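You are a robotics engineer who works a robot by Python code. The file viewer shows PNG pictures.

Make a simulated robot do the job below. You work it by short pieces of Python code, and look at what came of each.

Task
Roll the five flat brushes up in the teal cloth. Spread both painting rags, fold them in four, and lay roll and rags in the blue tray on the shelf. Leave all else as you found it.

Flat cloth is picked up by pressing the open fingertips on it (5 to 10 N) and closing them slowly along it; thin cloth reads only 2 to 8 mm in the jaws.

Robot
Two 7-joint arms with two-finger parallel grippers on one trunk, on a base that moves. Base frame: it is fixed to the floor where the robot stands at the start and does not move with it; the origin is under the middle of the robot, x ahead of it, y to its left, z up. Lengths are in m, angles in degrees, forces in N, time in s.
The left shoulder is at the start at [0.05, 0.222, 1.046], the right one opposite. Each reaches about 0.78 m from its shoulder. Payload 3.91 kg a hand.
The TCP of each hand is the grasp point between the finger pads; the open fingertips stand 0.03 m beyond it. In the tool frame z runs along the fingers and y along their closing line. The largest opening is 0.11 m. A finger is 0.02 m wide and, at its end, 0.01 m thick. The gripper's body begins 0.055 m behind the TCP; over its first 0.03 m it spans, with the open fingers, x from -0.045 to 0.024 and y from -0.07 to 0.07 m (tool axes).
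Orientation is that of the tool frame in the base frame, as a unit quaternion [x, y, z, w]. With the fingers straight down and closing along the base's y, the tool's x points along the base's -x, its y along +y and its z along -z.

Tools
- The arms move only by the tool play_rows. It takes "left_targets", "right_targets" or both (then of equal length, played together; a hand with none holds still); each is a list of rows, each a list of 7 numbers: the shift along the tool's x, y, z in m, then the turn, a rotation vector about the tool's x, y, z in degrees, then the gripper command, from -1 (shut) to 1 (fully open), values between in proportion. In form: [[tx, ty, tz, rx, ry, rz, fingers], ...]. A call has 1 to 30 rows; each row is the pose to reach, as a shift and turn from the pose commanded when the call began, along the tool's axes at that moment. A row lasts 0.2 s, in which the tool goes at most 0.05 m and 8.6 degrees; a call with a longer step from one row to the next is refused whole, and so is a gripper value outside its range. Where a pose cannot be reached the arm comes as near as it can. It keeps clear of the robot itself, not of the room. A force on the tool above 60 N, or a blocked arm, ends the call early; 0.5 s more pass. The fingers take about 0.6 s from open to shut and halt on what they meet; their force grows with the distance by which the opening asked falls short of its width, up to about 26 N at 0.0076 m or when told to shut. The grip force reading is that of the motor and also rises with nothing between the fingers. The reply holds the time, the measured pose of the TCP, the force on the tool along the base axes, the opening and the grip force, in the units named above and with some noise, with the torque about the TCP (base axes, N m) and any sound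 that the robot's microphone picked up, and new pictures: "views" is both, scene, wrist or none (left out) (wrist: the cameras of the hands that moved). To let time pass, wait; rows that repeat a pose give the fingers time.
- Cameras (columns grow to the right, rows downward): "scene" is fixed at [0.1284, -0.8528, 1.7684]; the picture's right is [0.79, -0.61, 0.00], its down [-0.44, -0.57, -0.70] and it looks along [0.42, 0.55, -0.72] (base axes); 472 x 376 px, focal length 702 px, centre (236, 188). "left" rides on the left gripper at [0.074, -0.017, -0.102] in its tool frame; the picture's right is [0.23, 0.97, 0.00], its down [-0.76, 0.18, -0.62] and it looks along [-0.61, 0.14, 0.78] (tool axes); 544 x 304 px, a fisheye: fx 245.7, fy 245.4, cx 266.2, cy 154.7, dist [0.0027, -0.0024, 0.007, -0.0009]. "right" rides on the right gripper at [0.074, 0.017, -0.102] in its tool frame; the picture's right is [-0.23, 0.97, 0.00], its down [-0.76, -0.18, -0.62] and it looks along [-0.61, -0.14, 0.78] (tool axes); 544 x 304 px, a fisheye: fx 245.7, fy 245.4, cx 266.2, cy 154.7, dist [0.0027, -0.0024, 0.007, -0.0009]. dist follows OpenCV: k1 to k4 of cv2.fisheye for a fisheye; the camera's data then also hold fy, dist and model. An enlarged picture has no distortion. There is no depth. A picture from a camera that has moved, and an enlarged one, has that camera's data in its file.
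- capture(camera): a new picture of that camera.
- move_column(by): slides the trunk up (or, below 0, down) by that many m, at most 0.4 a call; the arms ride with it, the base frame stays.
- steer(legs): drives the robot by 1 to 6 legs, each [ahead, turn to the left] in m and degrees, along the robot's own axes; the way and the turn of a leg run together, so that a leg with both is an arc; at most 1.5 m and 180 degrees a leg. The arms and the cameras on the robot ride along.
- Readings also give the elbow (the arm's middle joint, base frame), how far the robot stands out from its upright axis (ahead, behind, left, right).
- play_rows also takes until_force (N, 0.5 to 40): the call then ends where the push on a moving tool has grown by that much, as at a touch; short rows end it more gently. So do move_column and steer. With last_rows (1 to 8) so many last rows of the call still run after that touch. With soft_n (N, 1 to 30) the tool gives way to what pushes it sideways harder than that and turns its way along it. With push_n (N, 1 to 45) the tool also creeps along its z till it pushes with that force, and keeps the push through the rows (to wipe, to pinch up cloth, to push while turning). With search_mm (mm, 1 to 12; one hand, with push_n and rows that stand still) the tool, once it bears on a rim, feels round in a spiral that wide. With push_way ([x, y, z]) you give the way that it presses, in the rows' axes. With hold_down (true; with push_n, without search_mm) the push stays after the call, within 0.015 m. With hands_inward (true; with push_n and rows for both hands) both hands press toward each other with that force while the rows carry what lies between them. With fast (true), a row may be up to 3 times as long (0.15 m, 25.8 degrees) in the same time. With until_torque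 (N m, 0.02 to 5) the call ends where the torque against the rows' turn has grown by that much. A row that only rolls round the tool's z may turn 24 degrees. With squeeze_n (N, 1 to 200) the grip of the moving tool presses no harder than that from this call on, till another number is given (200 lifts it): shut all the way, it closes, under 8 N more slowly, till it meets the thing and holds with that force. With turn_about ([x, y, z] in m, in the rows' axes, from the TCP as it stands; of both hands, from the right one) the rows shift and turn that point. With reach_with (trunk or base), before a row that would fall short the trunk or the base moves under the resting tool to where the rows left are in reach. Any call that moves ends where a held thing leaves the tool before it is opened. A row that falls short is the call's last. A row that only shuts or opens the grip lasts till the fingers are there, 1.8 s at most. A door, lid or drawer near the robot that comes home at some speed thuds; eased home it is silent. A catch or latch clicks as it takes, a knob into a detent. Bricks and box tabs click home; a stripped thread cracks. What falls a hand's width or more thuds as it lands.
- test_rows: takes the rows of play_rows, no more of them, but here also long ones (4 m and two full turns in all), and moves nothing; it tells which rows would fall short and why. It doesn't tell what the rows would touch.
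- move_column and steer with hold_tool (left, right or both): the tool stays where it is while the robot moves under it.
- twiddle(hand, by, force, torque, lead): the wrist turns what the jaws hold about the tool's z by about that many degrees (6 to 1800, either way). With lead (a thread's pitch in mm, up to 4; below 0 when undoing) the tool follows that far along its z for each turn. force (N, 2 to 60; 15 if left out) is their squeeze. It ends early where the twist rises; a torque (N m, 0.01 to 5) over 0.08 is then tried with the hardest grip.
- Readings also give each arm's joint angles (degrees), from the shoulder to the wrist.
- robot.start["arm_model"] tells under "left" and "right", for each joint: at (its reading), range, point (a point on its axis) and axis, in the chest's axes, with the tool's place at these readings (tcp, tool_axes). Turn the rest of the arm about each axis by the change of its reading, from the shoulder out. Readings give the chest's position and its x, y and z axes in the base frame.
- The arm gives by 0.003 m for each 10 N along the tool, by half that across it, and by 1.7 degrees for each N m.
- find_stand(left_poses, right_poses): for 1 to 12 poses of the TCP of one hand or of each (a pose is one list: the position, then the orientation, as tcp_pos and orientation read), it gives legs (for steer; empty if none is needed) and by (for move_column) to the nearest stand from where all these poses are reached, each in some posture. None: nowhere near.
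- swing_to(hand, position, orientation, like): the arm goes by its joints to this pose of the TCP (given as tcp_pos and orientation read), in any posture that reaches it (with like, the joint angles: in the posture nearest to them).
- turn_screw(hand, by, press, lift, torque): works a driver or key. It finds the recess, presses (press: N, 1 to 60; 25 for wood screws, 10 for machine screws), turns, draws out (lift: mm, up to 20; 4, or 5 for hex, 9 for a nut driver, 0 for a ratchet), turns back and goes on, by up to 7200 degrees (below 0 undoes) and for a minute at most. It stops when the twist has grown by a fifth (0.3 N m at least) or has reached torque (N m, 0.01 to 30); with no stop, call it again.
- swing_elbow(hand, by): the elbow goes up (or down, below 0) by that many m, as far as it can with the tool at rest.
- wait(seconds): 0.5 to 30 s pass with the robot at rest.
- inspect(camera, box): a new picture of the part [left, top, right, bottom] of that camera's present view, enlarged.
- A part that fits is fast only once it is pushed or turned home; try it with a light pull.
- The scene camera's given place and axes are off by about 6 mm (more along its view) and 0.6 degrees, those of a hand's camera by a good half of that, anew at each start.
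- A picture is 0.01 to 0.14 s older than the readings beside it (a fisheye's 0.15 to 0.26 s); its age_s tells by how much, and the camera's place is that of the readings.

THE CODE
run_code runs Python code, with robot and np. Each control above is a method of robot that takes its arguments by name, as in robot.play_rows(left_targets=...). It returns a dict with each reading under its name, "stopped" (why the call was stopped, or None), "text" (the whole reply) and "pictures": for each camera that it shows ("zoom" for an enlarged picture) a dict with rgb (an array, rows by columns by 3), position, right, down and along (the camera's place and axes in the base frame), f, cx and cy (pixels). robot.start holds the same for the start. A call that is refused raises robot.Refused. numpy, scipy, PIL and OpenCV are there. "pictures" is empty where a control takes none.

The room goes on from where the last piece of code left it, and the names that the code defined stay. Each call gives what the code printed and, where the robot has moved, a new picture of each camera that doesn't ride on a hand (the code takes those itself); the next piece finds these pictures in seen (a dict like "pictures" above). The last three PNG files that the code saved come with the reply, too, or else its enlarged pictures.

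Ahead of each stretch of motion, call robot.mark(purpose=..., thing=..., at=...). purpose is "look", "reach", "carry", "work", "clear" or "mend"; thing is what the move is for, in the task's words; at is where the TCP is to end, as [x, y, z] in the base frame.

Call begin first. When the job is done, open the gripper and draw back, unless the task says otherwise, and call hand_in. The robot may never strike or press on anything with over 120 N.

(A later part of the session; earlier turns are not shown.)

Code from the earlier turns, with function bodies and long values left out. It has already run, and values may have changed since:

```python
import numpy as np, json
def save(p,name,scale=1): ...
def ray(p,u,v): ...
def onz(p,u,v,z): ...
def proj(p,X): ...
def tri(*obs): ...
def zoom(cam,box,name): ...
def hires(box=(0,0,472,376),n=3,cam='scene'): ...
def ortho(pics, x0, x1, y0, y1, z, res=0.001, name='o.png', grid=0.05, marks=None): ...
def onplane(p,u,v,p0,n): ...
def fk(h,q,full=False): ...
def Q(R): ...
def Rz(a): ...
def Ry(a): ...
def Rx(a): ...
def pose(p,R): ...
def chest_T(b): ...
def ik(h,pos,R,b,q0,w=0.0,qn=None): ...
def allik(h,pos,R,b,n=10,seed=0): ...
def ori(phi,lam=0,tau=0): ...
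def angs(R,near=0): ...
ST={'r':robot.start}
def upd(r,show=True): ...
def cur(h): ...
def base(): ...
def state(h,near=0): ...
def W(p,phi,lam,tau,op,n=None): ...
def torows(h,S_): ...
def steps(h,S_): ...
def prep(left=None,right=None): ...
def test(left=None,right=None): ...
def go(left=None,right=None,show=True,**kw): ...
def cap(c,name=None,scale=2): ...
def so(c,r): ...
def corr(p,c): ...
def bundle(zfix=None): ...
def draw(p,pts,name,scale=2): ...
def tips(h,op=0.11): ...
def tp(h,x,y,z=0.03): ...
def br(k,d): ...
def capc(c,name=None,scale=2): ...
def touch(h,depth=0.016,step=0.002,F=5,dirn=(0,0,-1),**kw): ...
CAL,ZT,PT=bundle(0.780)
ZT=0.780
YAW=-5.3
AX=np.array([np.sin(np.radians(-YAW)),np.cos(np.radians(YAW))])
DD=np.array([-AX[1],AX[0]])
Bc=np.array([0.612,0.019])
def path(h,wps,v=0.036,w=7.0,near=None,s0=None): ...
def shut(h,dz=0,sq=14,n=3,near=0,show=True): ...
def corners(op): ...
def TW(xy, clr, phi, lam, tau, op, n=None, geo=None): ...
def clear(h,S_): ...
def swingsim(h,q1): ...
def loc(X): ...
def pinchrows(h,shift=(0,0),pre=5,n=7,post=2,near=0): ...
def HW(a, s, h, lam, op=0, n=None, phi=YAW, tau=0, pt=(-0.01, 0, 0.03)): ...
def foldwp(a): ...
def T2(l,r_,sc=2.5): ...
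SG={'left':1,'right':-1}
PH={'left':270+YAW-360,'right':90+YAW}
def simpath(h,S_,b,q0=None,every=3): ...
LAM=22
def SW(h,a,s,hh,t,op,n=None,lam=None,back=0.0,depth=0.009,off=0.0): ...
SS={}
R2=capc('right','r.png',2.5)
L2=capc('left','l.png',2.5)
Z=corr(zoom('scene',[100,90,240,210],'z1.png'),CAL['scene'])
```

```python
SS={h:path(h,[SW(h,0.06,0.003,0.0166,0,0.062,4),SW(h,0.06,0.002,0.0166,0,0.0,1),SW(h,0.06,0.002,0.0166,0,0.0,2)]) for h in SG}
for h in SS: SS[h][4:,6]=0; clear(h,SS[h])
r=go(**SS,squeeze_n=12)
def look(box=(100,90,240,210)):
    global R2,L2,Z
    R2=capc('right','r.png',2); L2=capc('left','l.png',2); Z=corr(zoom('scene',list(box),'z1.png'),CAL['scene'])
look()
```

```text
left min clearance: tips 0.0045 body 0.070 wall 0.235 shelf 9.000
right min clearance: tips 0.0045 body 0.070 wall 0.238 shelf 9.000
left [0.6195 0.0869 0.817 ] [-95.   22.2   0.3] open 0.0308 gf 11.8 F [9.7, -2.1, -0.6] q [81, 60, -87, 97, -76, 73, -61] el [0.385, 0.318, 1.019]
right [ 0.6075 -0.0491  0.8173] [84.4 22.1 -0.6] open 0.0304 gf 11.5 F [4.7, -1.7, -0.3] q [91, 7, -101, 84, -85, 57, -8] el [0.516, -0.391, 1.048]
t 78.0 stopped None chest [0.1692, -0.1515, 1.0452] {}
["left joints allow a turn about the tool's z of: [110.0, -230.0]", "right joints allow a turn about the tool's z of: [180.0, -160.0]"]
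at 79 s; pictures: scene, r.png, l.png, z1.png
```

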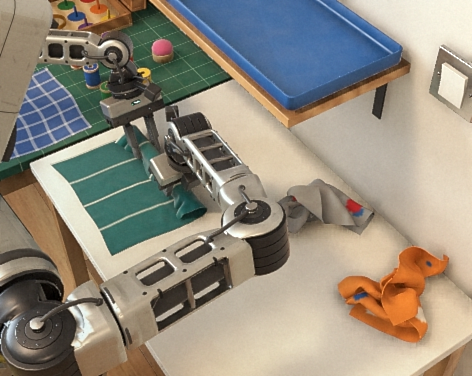

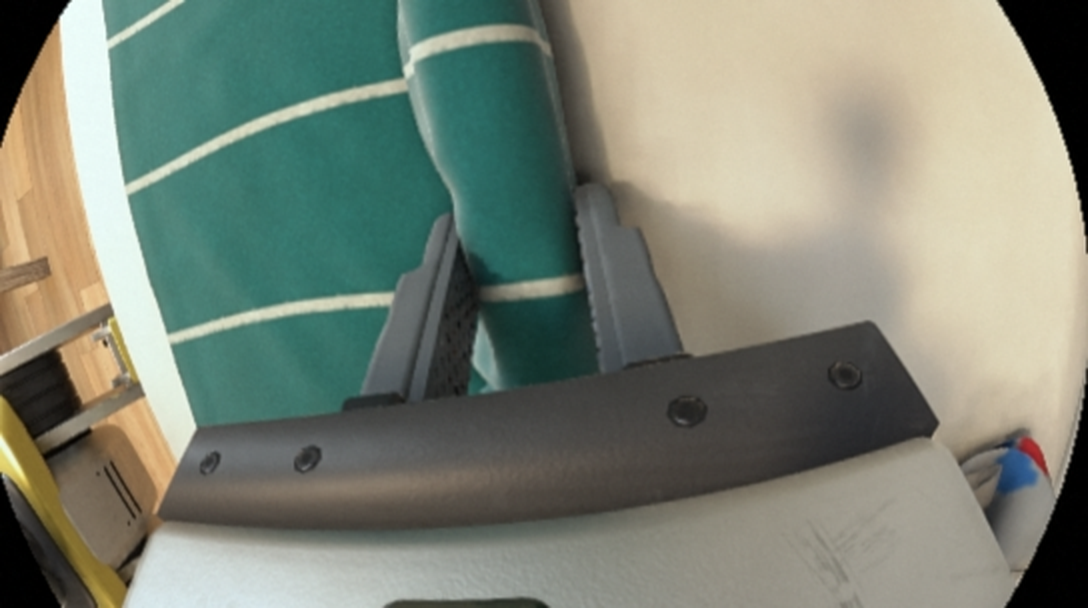

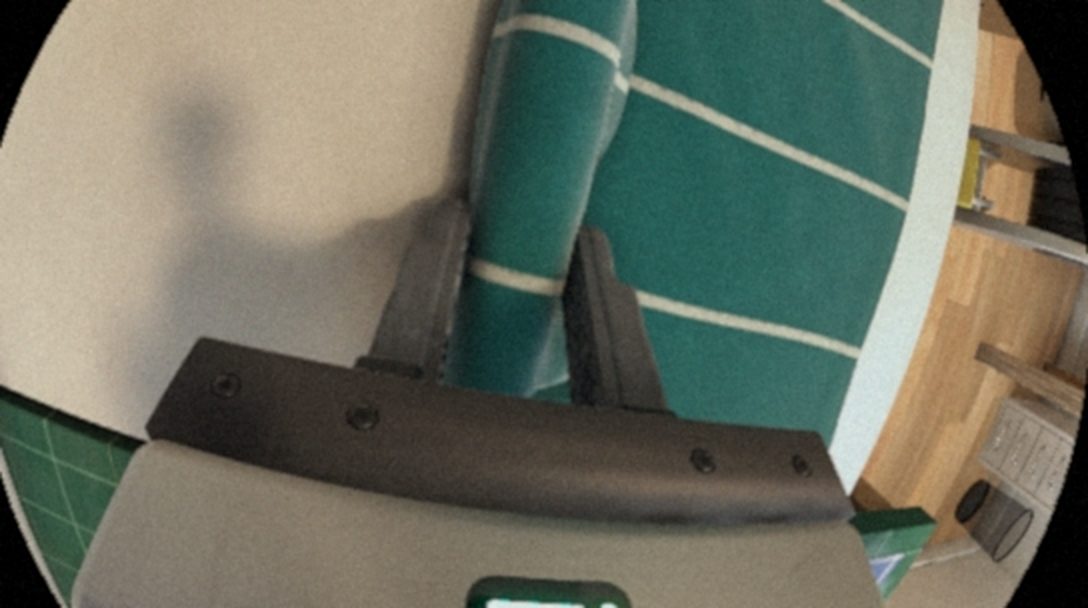

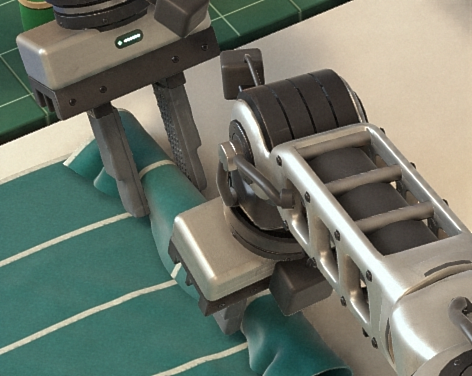

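```python
SS={h:path(h,[SW(h,0.06,0.002,0.023,8,0,3),SW(h,0.06,0.003,0.031,30,0,4),SW(h,0.06,0.003,0.036,51,0,4)]) for h in SG}
for h in SS: clear(h,SS[h])
t=test(**SS)
robot.mark(purpose='work',thing='teal cloth with brushes',at=list(SS['left'][-1,:3]))
if 'every row' in t:
    r=go(**SS); look()
```

```text
left min clearance: tips 0.0070 body 0.025 wall 0.235 shelf 9.000
right min clearance: tips 0.0072 body 0.025 wall 0.239 shelf 9.000
rows {'left': (11, (np.float64(0.003), np.float64(6.2))), 'right': (11, (np.float64(0.003), np.float64(6.2)))}
every row is in reach
left [0.597  0.0886 0.8276] [-95.6  21.8  50.5] open 0.0279 gf 12.4 F [1.1, -0.4, -0.4] q [64, 83, -87, 129, -138, 24, -36] el [0.269, 0.364, 1.023]
right [ 0.5842 -0.0459  0.8267] [ 84.5  22.  -50.9] open 0.0292 gf 11.4 F [0.4, -3.8, -2.3] q [98, -2, -118, 110, -150, 72, 41] el [0.513, -0.345, 1.08]
t 82.4 stopped None chest [0.1687, -0.1514, 1.0462] {}
["left joints allow a turn about the tool's z of: [140.0, -210.0]", "right joints allow a turn about the tool's z of: [160.0, -80.0]"]
at 83 s; pictures: scene, r.png, l.png, z1.png
```

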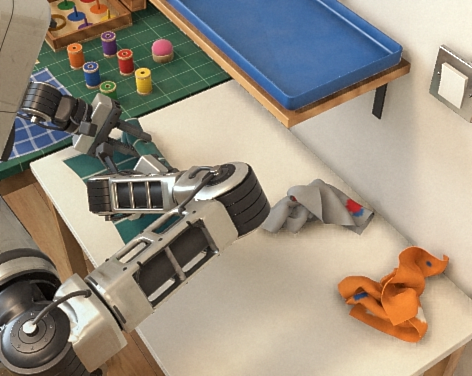

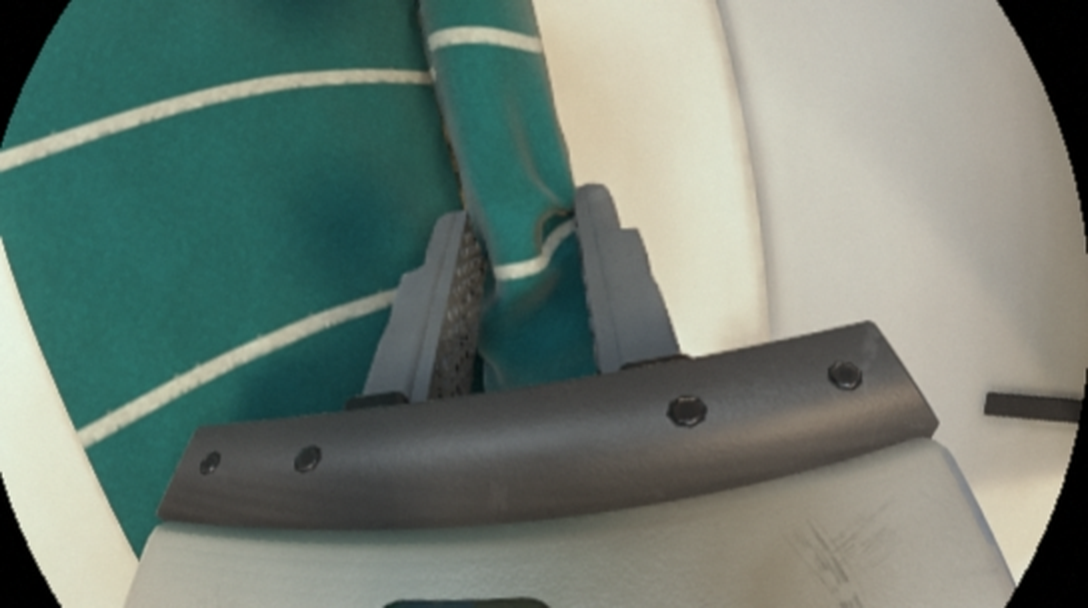

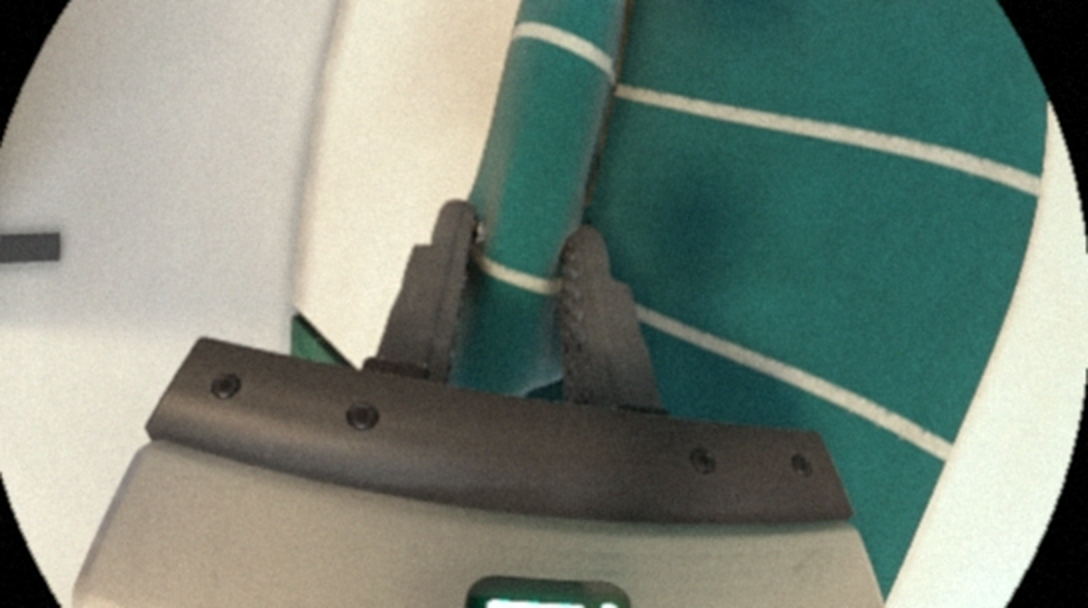

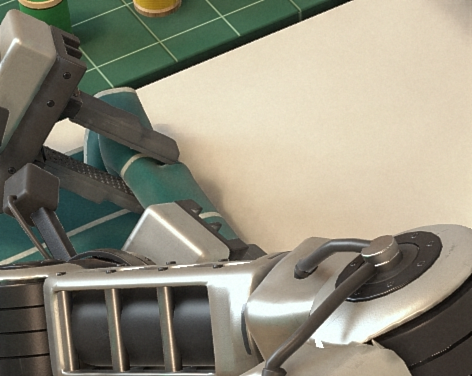

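```python
Z1=corr(zoom('right',[180,0,330,200],'z1.png'),CAL['right'])
Z2=corr(zoom('left',[200,0,350,200],'z2.png'),CAL['left'])
Z3=corr(zoom('scene',[115,125,185,185],'z3.png'),CAL['scene'])
```

```text
at 87 s; pictures: z1.png, z2.png, z3.png
```

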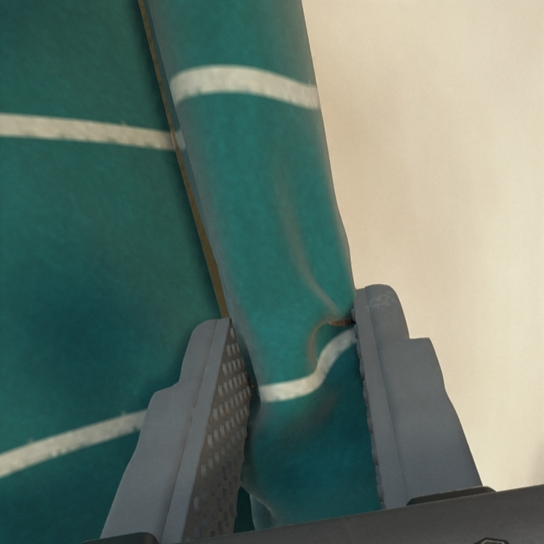

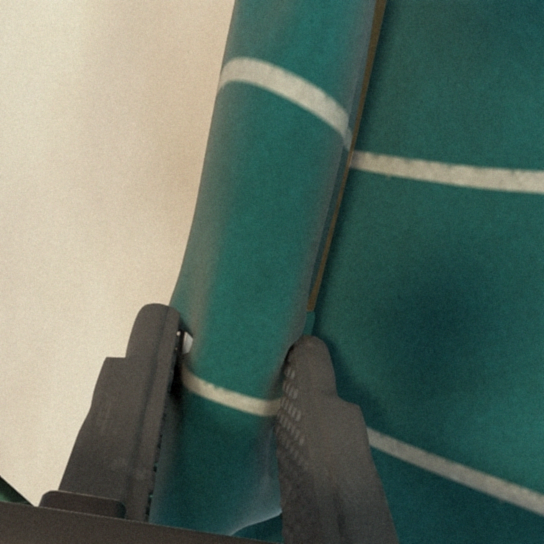

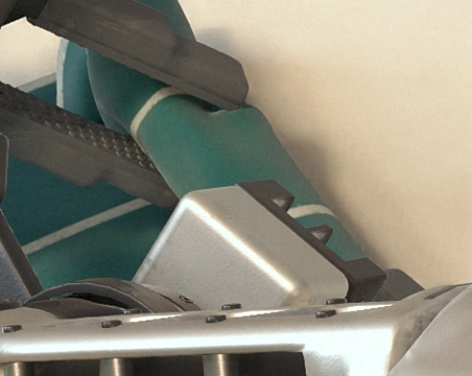

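```python
for p,pts in ((Z1,[(143,10),(180,170),(222,315),(172,85),(320,98)]),(Z2,[(383,10),(345,180),(316,305),(350,125),(222,75)])):
    print(loc(p['position']))
    for u,v in pts: print(u,v,[loc(onz(p,u,v,ZT+h))[:2] for h in (0.002,0.01,0.02,0.035)])
print('tail edge',loc(onz(L2,1040/2,188/2,ZT+.002)),loc(onz(L2,950/2,452/2,ZT+.002)),loc(onz(R2,82/2,440/2,ZT+.002)))
print(robot.wait(seconds=0.5)['text'][:900]) if False else None
```

```text
[ 0.1007 -0.0394  0.1332]
143 10 [array([0.0029, 0.029 ]), array([0.0089, 0.0248]), array([0.0164, 0.0196]), array([0.0275, 0.0118])]
180 170 [array([ 0.0042, -0.0077]), array([ 0.01  , -0.0096]), array([ 0.0174, -0.012 ]), array([ 0.0284, -0.0157])]
222 315 [array([ 0.0026, -0.046 ]), array([ 0.0086, -0.0456]), array([ 0.016 , -0.0451]), array([ 0.0272, -0.0443])]
172 85 [array([-0.0001,  0.0126]), array([0.0061, 0.0094]), array([0.0137, 0.0054]), array([ 0.0253, -0.0005])]
320 98 [array([-0.0567,  0.0117]), array([-0.0471,  0.0086]), array([-0.0351,  0.0047]), array([-0.0171, -0.0011])]
[0.1081 0.0355 0.1373]
383 10 [array([ 0.0025, -0.0353]), array([ 0.0087, -0.0311]), array([ 0.0165, -0.0259]), array([ 0.0283, -0.018 ])]
345 180 [array([0.0034, 0.0059]), array([0.0096, 0.0077]), array([0.0174, 0.0099]), array([0.029 , 0.0131])]
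316 305 [array([0.0038, 0.0403]), array([0.01, 0.04]), array([0.0177, 0.0396]), array([0.0293, 0.0391])]
350 125 [array([ 0.0007, -0.0081]), array([ 0.007 , -0.0055]), array([ 0.015 , -0.0023]), array([0.0269, 0.0025])]
222 75 [array([-0.0565, -0.0239]), array([-0.0468, -0.0204]), array([-0.0346, -0.016 ]), array([-0.0163, -0.0094])]
tail edge [0.1365 0.0022 0.002 ] [0.1359 0.0713 0.002 ] [ 0.1331 -0.0674  0.002 ]
at 87 s; pictures: none, as the robot has not moved
```

```python
def tipinfo(h,s=None,op=None):
    s=state(h,PH[h]) if s is None else s; op=ST['r'][h+'_opening'] if op is None else op
    C=corners(op)@ori(*s[3:6]).T+s[:3]; Lc=np.array([loc(c) for c in C]); i=Lc[:,2].argmin(); return Lc[i]
print(tipinfo('left'),tipinfo('right'))
SS={h:path(h,[SW(h,0.06,0.013,0.036,51,0,2),SW(h,0.06,0.018,0.0295,50,0,3)]) for h in SG}
for h in SS: print(tipinfo(h,SS[h][-1])); clear(h,SS[h])
t=test(**SS)
if 'every row' in t:
    r=go(**SS); look(); print(tipinfo('left'),tipinfo('right'))
    Z1=corr(zoom('right',[180,0,330,200],'z1.png'),CAL['right'])
```

```text
[0.011  0.066  0.0106] [ 0.0115 -0.0653  0.0092]
[0.0228 0.0659 0.0049]
left min clearance: tips 0.0156 body 0.020 wall 0.288 shelf 9.000
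[ 0.0233 -0.0659  0.0044]
right min clearance: tips 0.0156 body 0.020 wall 0.290 shelf 9.000
rows {'left': (5, (np.float64(0.004), np.float64(0.6))), 'right': (5, (np.float64(0.004), np.float64(0.5)))}
every row is in reach
left [0.5857 0.0896 0.8219] [-95.   22.6  50.1] open 0.0279 gf 12.3 F [2.2, -2.4, -0.3] q [62, 85, -87, 130, -140, 23, -34] el [0.261, 0.365, 1.025]
right [ 0.5734 -0.0458  0.8222] [ 84.7  22.3 -49.6] open 0.0292 gf 11.4 F [-0.7, -2.7, -1.8] q [99, -3, -118, 112, -149, 73, 43] el [0.512, -0.342, 1.081]
t 91.2 stopped None chest [0.1686, -0.1514, 1.0447] {}
["left joints allow a turn about the tool's z of: [140.0, -210.0]", "right joints allow a turn about the tool's z of: [150.0, -80.0]"]
[0.0226 0.0656 0.0048] [ 0.0231 -0.066   0.0045]
at 92 s; pictures: scene, r.png, l.png, z1.png
```

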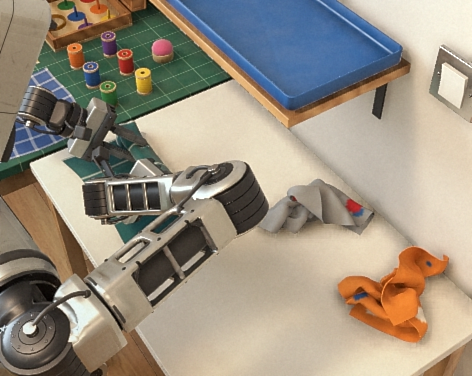

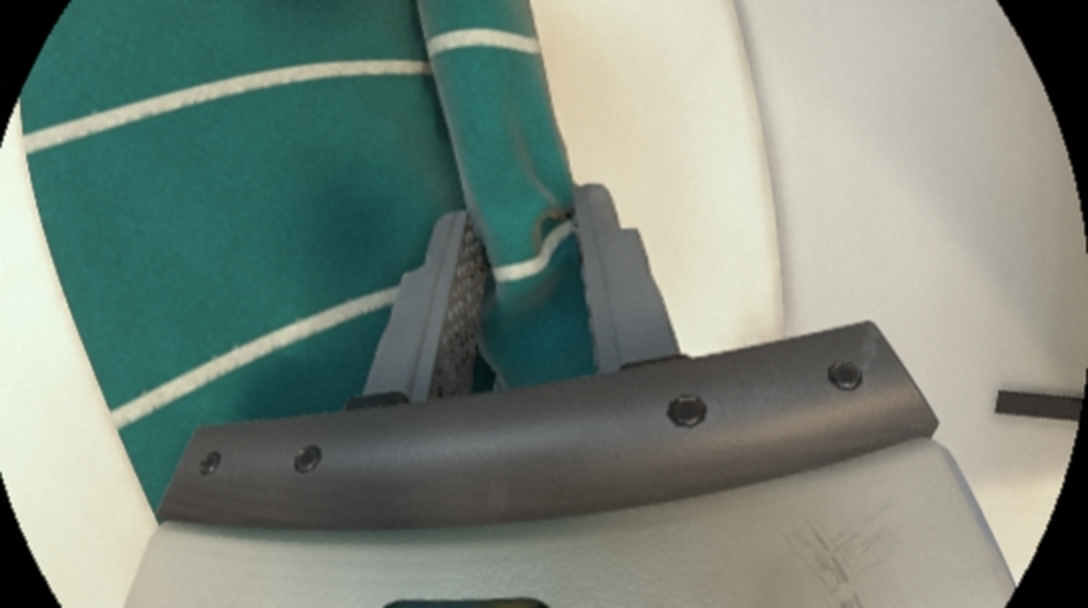

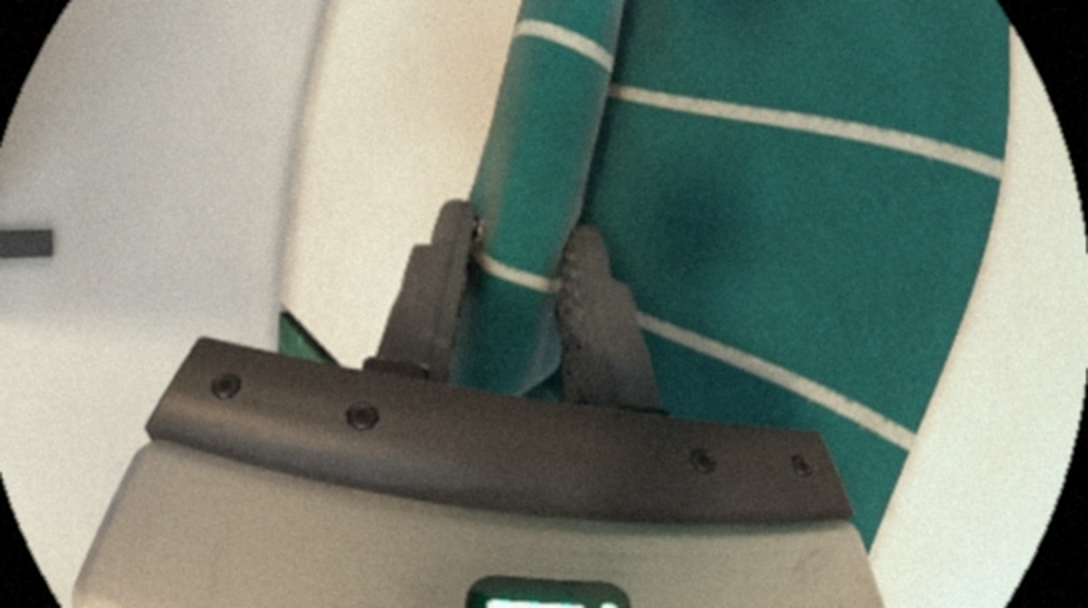

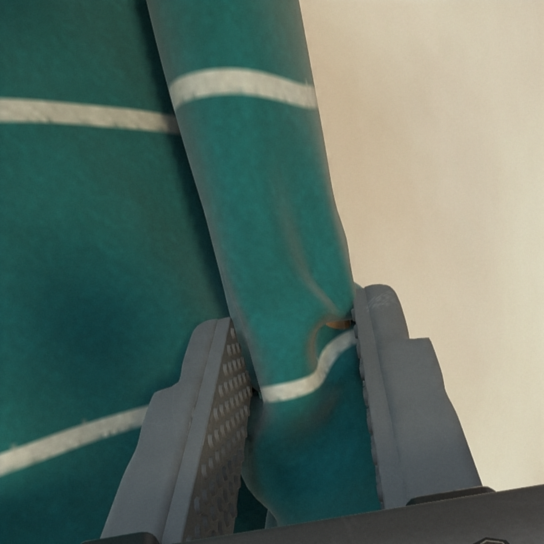

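```python
def release(h,s,hh,t,op0,t2,s2,hh2,op2=0.068,a=0.06,back=0.03):
    o=0.016
    return [SW(h,a,s+0.003,hh+0.0005,t,op0+o,2,off=-o/2),SW(h,a,s+0.005,hh+0.001,t,op0+o,2,off=-o/2,back=0.02),
            SW(h,a+0.004,s,hh,t-16,op2-0.008,3,back=back+0.004,off=-0.002),SW(h,a+0.002,s2,hh2,t2,op2,7,back=back)]
Sr=path('right',release('right',0.018,0.0295,50,0.029,-20,0.010,0.024,0.072))
Sr[0,6]=Sr[1,6]; Sr[0,:3]=Sr[1,:3]
print([tipinfo('right',s,s[6])[2].round(4) for s in Sr]); clear('right',Sr); t=test(right=Sr)
robot.mark(purpose='work',thing='teal cloth with brushes',at=list(Sr[-1,:3]))
if 'every row' in t:
    r=go(right=Sr); look()
```

```text
[np.float64(0.005), np.float64(0.005), np.float64(0.011), np.float64(0.0174), np.float64(0.0202), np.float64(0.0229), np.float64(0.0244), np.float64(0.0262), np.float64(0.0289), np.float64(0.0324), np.float64(0.0369), np.float64(0.0371), np.float64(0.0302), np.float64(0.0237)]
right min clearance: tips 0.0050 body 0.026 wall 0.198 shelf 0.019
rows {'right': (14, (np.float64(0.011), np.float64(8.3)))}
every row is in reach
left [0.5857 0.0896 0.822 ] [-95.   22.4  50.2] open 0.0272 gf 10.7 F [1.4, -0.5, 0.2] q [62, 85, -87, 130, -140, 23, -34] el [0.262, 0.365, 1.026]
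right [ 0.61   -0.0619  0.8489] [84.9 21.9 20. ] open 0.0707 gf 0.1 F [-0.2, -2.3, -0.9] q [88, 6, -93, 69, -64, 73, -23] el [0.516, -0.385, 1.034]
t 98.4 stopped None chest [0.1686, -0.1515, 1.0463] {}
["right joints allow a turn about the tool's z of: [230.0, -150.0]"]
at 99 s; pictures: scene, r.png, l.png, z1.png
```

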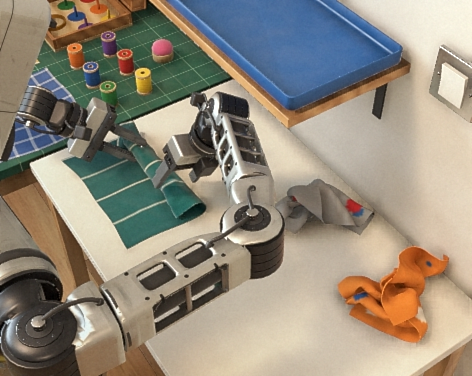

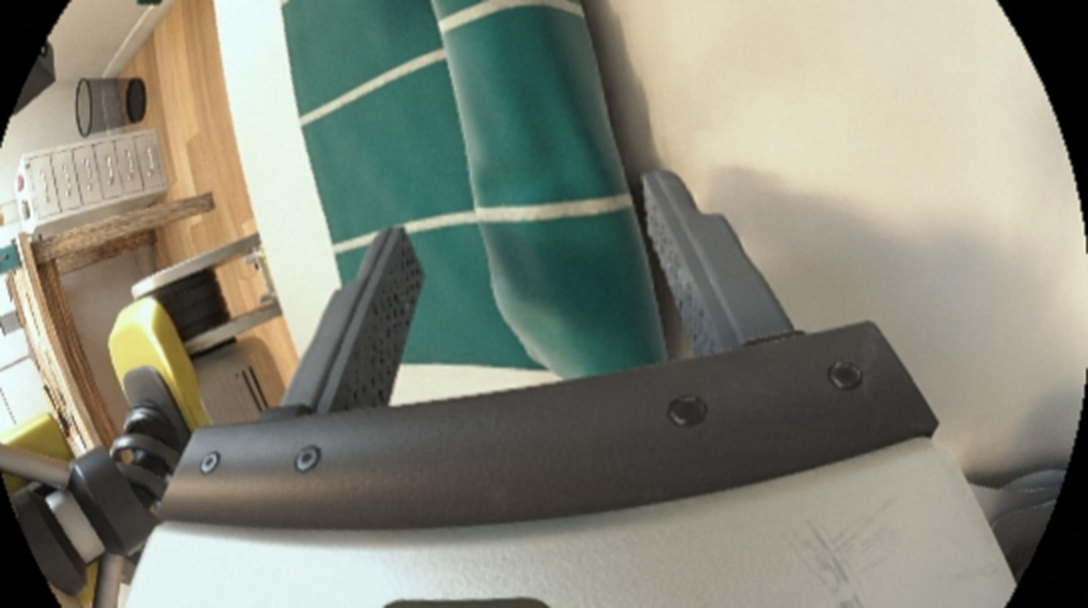

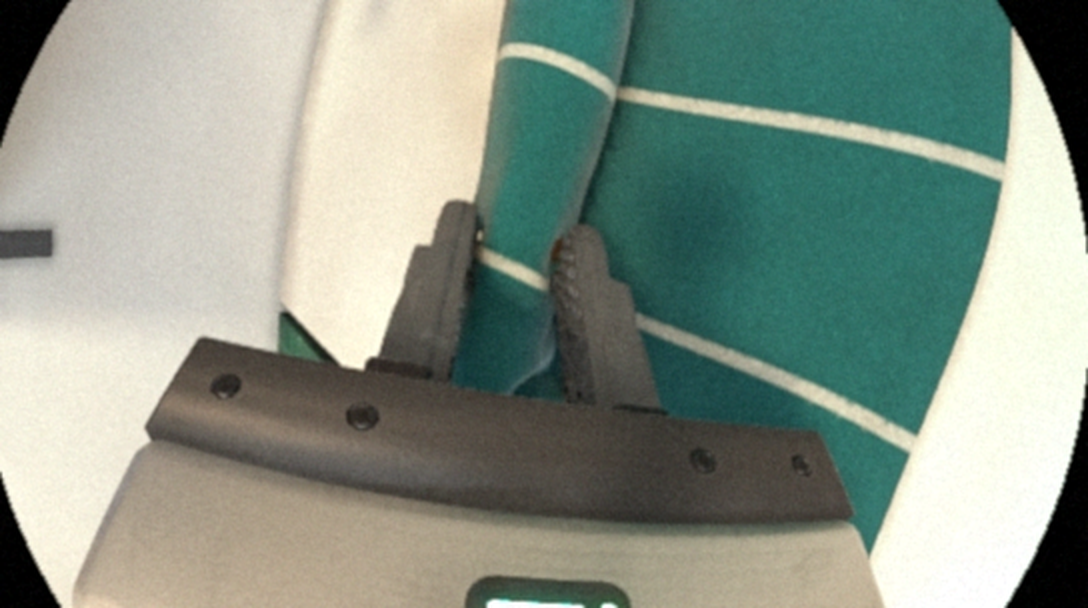

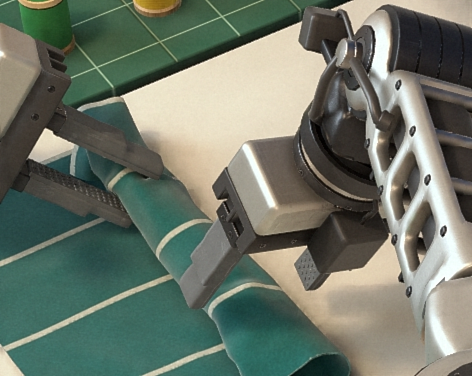

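```python
Z3=corr(zoom('scene',[160,178,220,230],'z3.png'),CAL['scene'])
Z2=corr(zoom('left',[200,60,330,200],'z2.png'),CAL['left'])
print(loc(R2['position']))
for u,v in ((632,202),(476,215),(583,12),(440,28)): print([loc(onz(R2,u/2,v/2,ZT+h))[:2] for h in (0.002,0.012,0.025)])
print('tail edge',loc(onz(L2,1003/2,170/2,ZT+.002)),loc(onz(L2,915/2,440/2,ZT+.002)),loc(onz(R2,335/2,248/2,ZT+.002)))
```

```text
[-0.0615 -0.0527  0.1722]
[array([-0.0175, -0.0705]), array([-0.0201, -0.0695]), array([-0.0234, -0.0681])]
[array([ 0.0472, -0.0656]), array([ 0.0408, -0.0649]), array([ 0.0325, -0.0639])]
[array([-0.0145,  0.0007]), array([-0.0173, -0.0024]), array([-0.0209, -0.0065])]
[array([0.0445, 0.0144]), array([0.0383, 0.0104]), array([0.0302, 0.0053])]
tail edge [0.1368 0.0019 0.002 ] [0.1362 0.0707 0.002 ] [ 0.1366 -0.0669  0.002 ]
at 102 s; pictures: z3.png, z2.png
```

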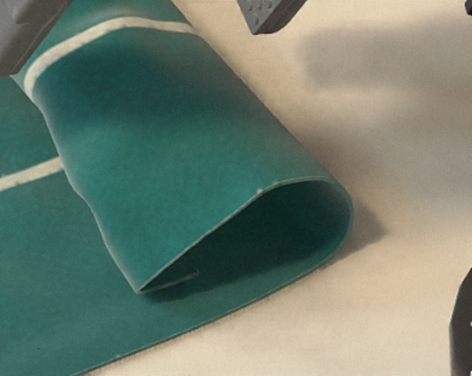

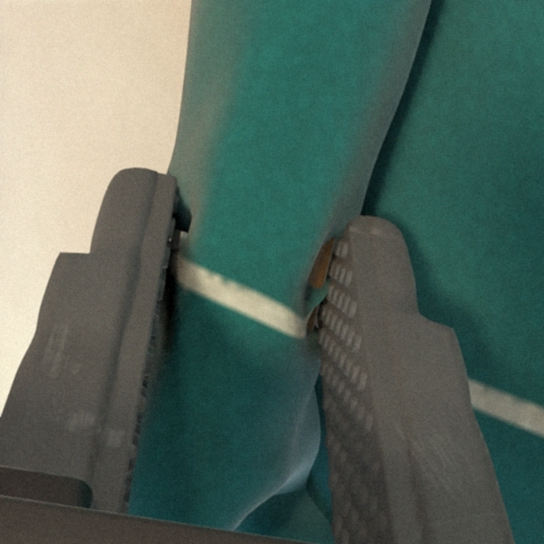

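```python
def SC(h,a,s,clr,t,op,n=None,geo=None,lam=None):
    return TW(Bc+AX*a*SG[h]+DD*s,clr,PH[h],LAM if lam is None else lam,SG[h]*t,op,n,geo)
Sr=path('right',[SC('right',0.056,0.011,0.012,-15,0.074,2),SC('right',0.056,0.011,0.0025,-12,0.072,2),SC('right',0.056,0.014,0.0025,-12,0.052,3)])
e=SC('right',0.056,0.016,0.0025,-12,0,geo=0.046)[0]; Sr=np.r_[Sr,[e,e,e]]
t=test(right=Sr)
r=go(right=Sr,squeeze_n=7); look(); print(tipinfo('left'),tipinfo('right'))
```

```text
rows {'right': (10, (np.float64(0.014), np.float64(2.8)))}
every row is in reach
left [0.5856 0.0895 0.8218] [-95.3  22.3  50.1] open 0.0272 gf 9.8 F [0.8, -0.2, 0.3] q [62, 85, -87, 130, -140, 23, -34] el [0.262, 0.365, 1.026]
right [ 0.5966 -0.0473  0.8192] [84.5 21.8 11.6] open 0.05 gf 0.1 F [0.3, -1.4, -2.2] q [88, 6, -98, 77, -73, 64, -16] el [0.516, -0.385, 1.033]
t 107.9 stopped None chest [0.1687, -0.1514, 1.0463] {}
["right joints allow a turn about the tool's z of: [230.0, -150.0]"]
[0.0225 0.0656 0.005 ] [-0.0167 -0.0657  0.0016]
at 109 s; pictures: scene, r.png, l.png, z1.png
```

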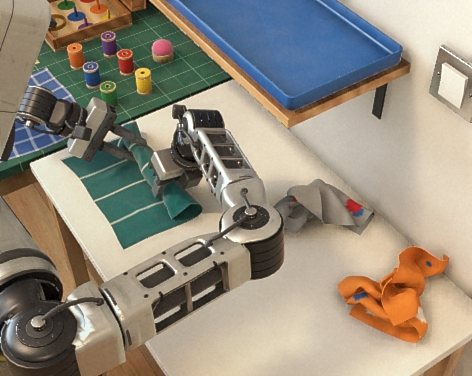

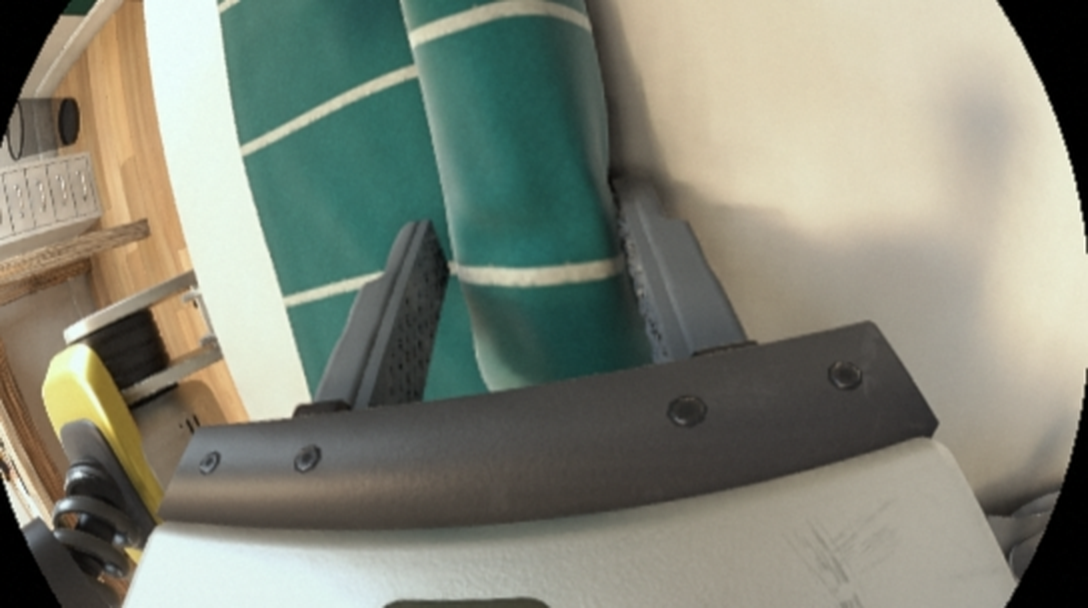

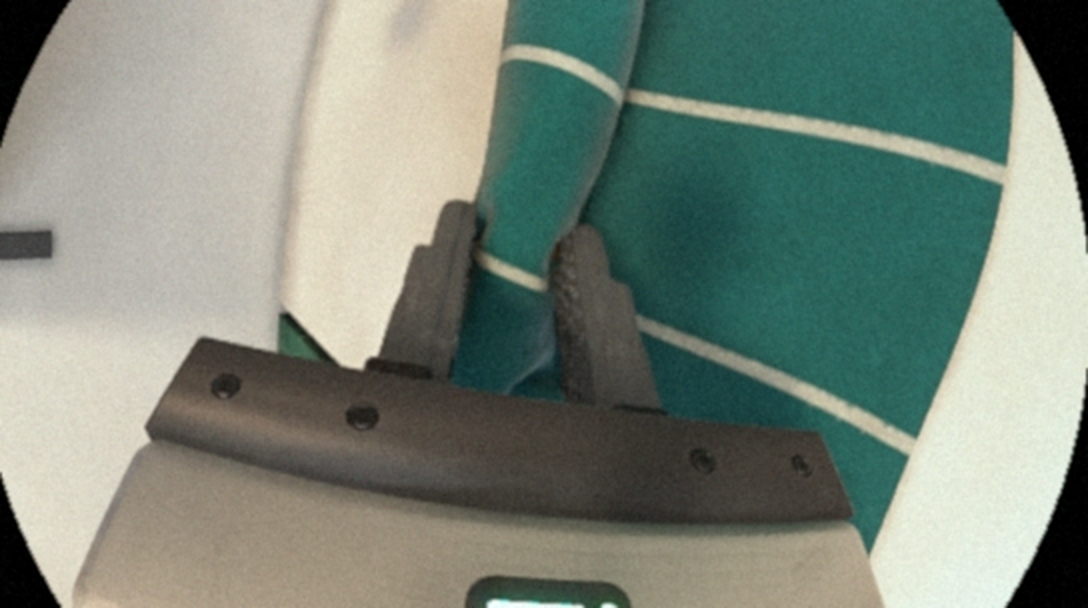

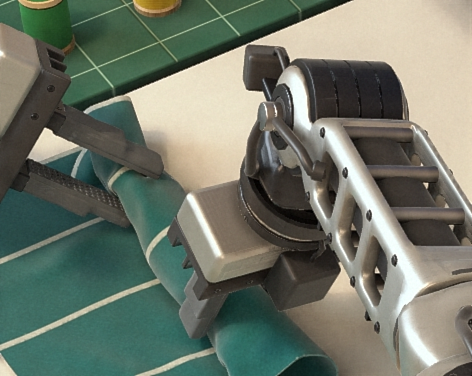

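```python
r=upd(robot.play_rows(right_targets=[[0,0,0,0,0,0,-1]]*2,squeeze_n=8)); look(); print(tipinfo('left'),tipinfo('right'))
```

```text
left [0.586  0.0902 0.8222] [-94.9  22.6  50.3] open 0.027 gf 10.0 F [1.8, 0.6, 0.1] q [62, 85, -87, 130, -140, 23, -34] el [0.261, 0.365, 1.026]
right [ 0.5957 -0.0474  0.8197] [84.4 21.5 11.7] open 0.0275 gf 6.5 F [-2.2, -4.9, -1.7] q [88, 6, -98, 77, -73, 64, -16] el [0.516, -0.385, 1.033]
t 111.6 stopped None chest [0.1686, -0.1515, 1.0463] {}
[0.0219 0.0663 0.0055] [-0.0048 -0.066   0.0044]
at 112 s; pictures: scene, r.png, l.png, z1.png
```

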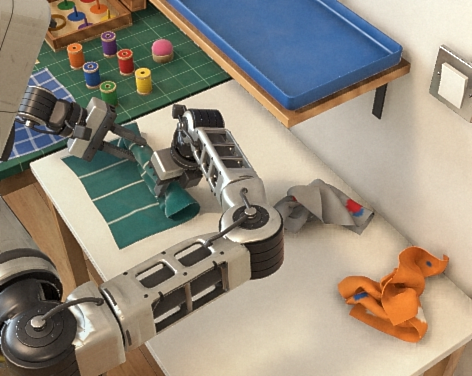

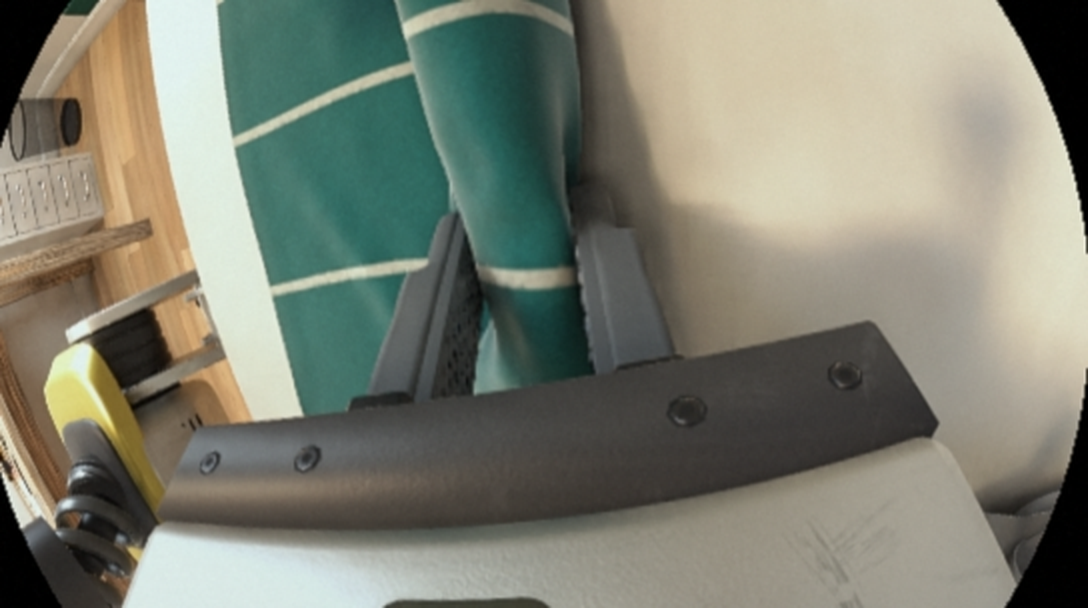

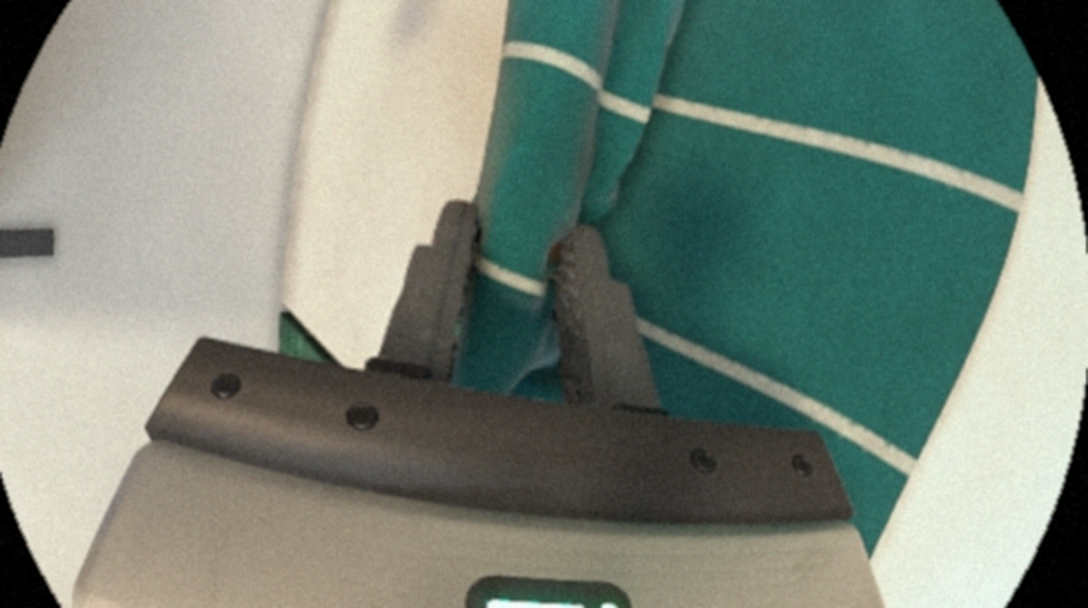

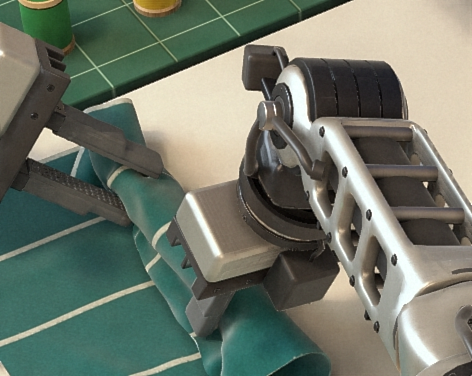

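```python
Z3=corr(zoom('scene',[130,140,220,230],'z3.png'),CAL['scene'])
Z2=corr(zoom('left',[230,0,370,140],'z2.png'),CAL['left'])
Z1=corr(zoom('scene',[155,175,215,228],'z1.png'),CAL['scene'])
for u,v in ((650,120),(600,95),(615,200),(683,5),(505,48)): print([loc(onz(L2,u/2,v/2,ZT+h))[:2] for h in (0.002,0.012,0.025)])
print('tail edge',loc(onz(L2,1022/2,203/2,ZT+.002)),loc(onz(L2,915/2,467/2,ZT+.002)),loc(onz(R2,273/2,293/2,ZT+.002)))
```

```text
[array([0.0342, 0.0107]), array([0.0407, 0.0127]), array([0.0492, 0.0152])]
[array([0.0124, 0.0041]), array([0.0206, 0.0066]), array([0.0312, 0.0098])]
[array([0.0282, 0.0382]), array([0.0351, 0.038 ]), array([0.0442, 0.0379])]
[array([ 0.0374, -0.0297]), array([ 0.0436, -0.0246]), array([ 0.0518, -0.0181])]
[array([-0.0426, -0.0147]), array([-0.0302, -0.0108]), array([-0.0141, -0.0057])]
tail edge [0.1431 0.0083 0.002 ] [0.1395 0.0773 0.002 ] [ 0.142  -0.0619  0.002 ]
at 112 s; pictures: z3.png, z2.png, z1.png
```

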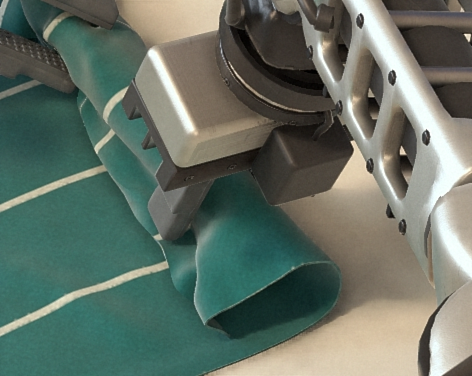

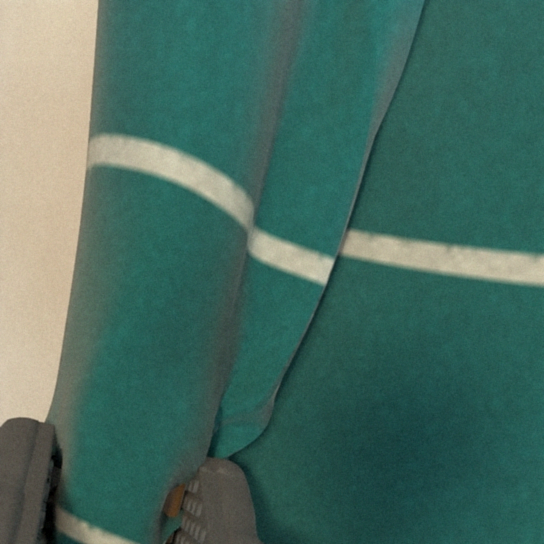

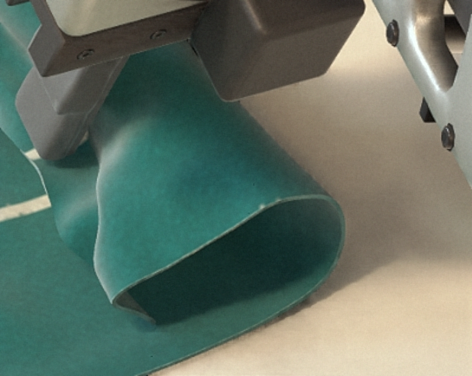

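```python
def T3(*o):
    X,e=tri(*o); return loc(X),e
print('flap edge',T3((Z2,331,272),(Z3,96,148)))
print('flap root',T3((Z2,252,240),(Z3,114,127)))
print('base stripe',loc(onz(Z2,345,243,ZT+.0015)),loc(onz(Z3,105,168,ZT+.0015)),loc(onz(Z2,540,268,ZT+.0015)),loc(onz(Z3,2,212,ZT+.0015)))
Z4=corr(zoom('scene',[135,155,180,200],'z3.png'),CAL['scene'])
Z5=corr(zoom('right',[180,0,320,200],'z2.png'),CAL['right'])
Z6=corr(zoom('left',[290,0,360,70],'z1.png'),CAL['left'])
```

```text
flap edge (array([0.0357, 0.0105, 0.0061]), [0.0006, 0.0006])
flap root (array([0.0256, 0.0084, 0.0171]), [0.0001, 0.0001])
base stripe [0.0347 0.0043 0.0015] [0.036  0.0011 0.0015] [0.0707 0.0065 0.0015] [0.0892 0.0019 0.0015]
at 112 s; pictures: z3.png, z2.png, z1.png
```

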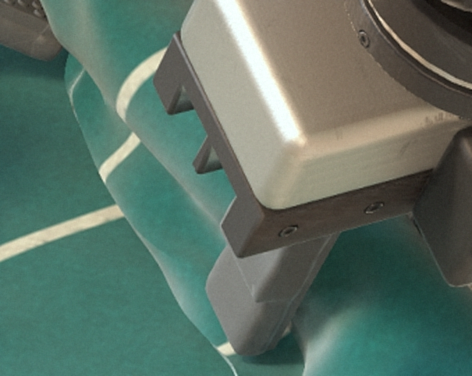

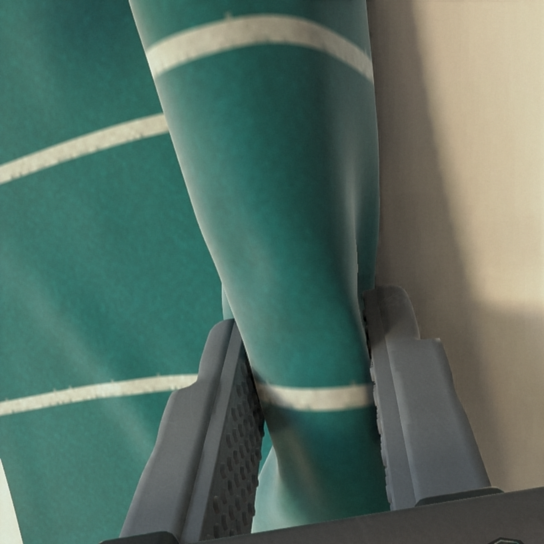

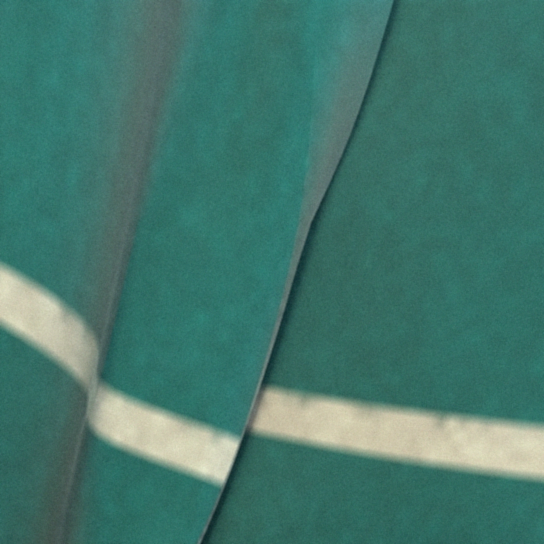

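```python
sr=state('right',PH['right']); sr[6]=0.052
Sr=path('right',[(sr,1),(sr,1),SC('right',0.058,0.017,0.006,-10,0.052,6),SC('right',0.06,0.018,0.03,-3,0.052,4),SC('right',0.06,0.022,0.052,2,0.052,3),SC('right',0.06,0.046,0.052,5,0.03,2),SC('right',0.06,0.056,0.04,5,0.008,2)])
Sr[0,6]=0.052
Sl=path('left',[SW('left',0.06,0.018,0.0295,50,0,1),SW('left',0.06,0.016,0.026,26,0,4),SW('left',0.06,0.014,0.0195,3,0,4),SW('left',0.06,0.014,0.0195,3,0.05,1),SW('left',0.06,0.014,0.0195,3,0.05,1),SC('left',0.06,0.018,0.048,4,0.05,4),SC('left',0.06,0.046,0.05,5,0.03,2),SC('left',0.06,0.056,0.04,5,0.008,2)])
print(len(Sl),len(Sr),[tipinfo('left',s,0.027)[2].round(4) for s in Sl[:10]])
t=test(left=Sl,right=Sr)
robot.mark(purpose='mend',thing='teal cloth with brushes',at=list(Sl[-1,:3]))
if 'every row' in t:
    r=go(left=Sl,right=Sr); look((110,110,230,240))
```

```text
19 19 [np.float64(0.0053), np.float64(0.005), np.float64(0.0048), np.float64(0.0051), np.float64(0.0057), np.float64(0.0059), np.float64(0.006), np.float64(0.0062), np.float64(0.0063), np.float64(0.0063)]
rows {'left': (19, (np.float64(0.015), np.float64(7.7))), 'right': (19, (np.float64(0.014), np.float64(2.1)))}
every row is in reach
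left [0.5603 0.0944 0.8522] [-95.2  21.6   5. ] open 0.0112 gf 0.2 F [1.8, -1.1, -1.2] q [84, 73, -86, 116, -78, 72, -55] el [0.328, 0.348, 1.035]
right [ 0.5475 -0.0468  0.8532] [84.7 22.2 -5. ] open 0.0232 gf 0.1 F [-1.3, -1.7, -2.9] q [100, 8, -103, 102, -91, 55, 9] el [0.512, -0.398, 1.092]
t 116.6 stopped None chest [0.1687, -0.1514, 1.0458] {}
["left joints allow a turn about the tool's z of: [110.0, -230.0]", "right joints allow a turn about the tool's z of: [160.0, -180.0]"]
at 117 s; pictures: scene, r.png, l.png, z1.png
```

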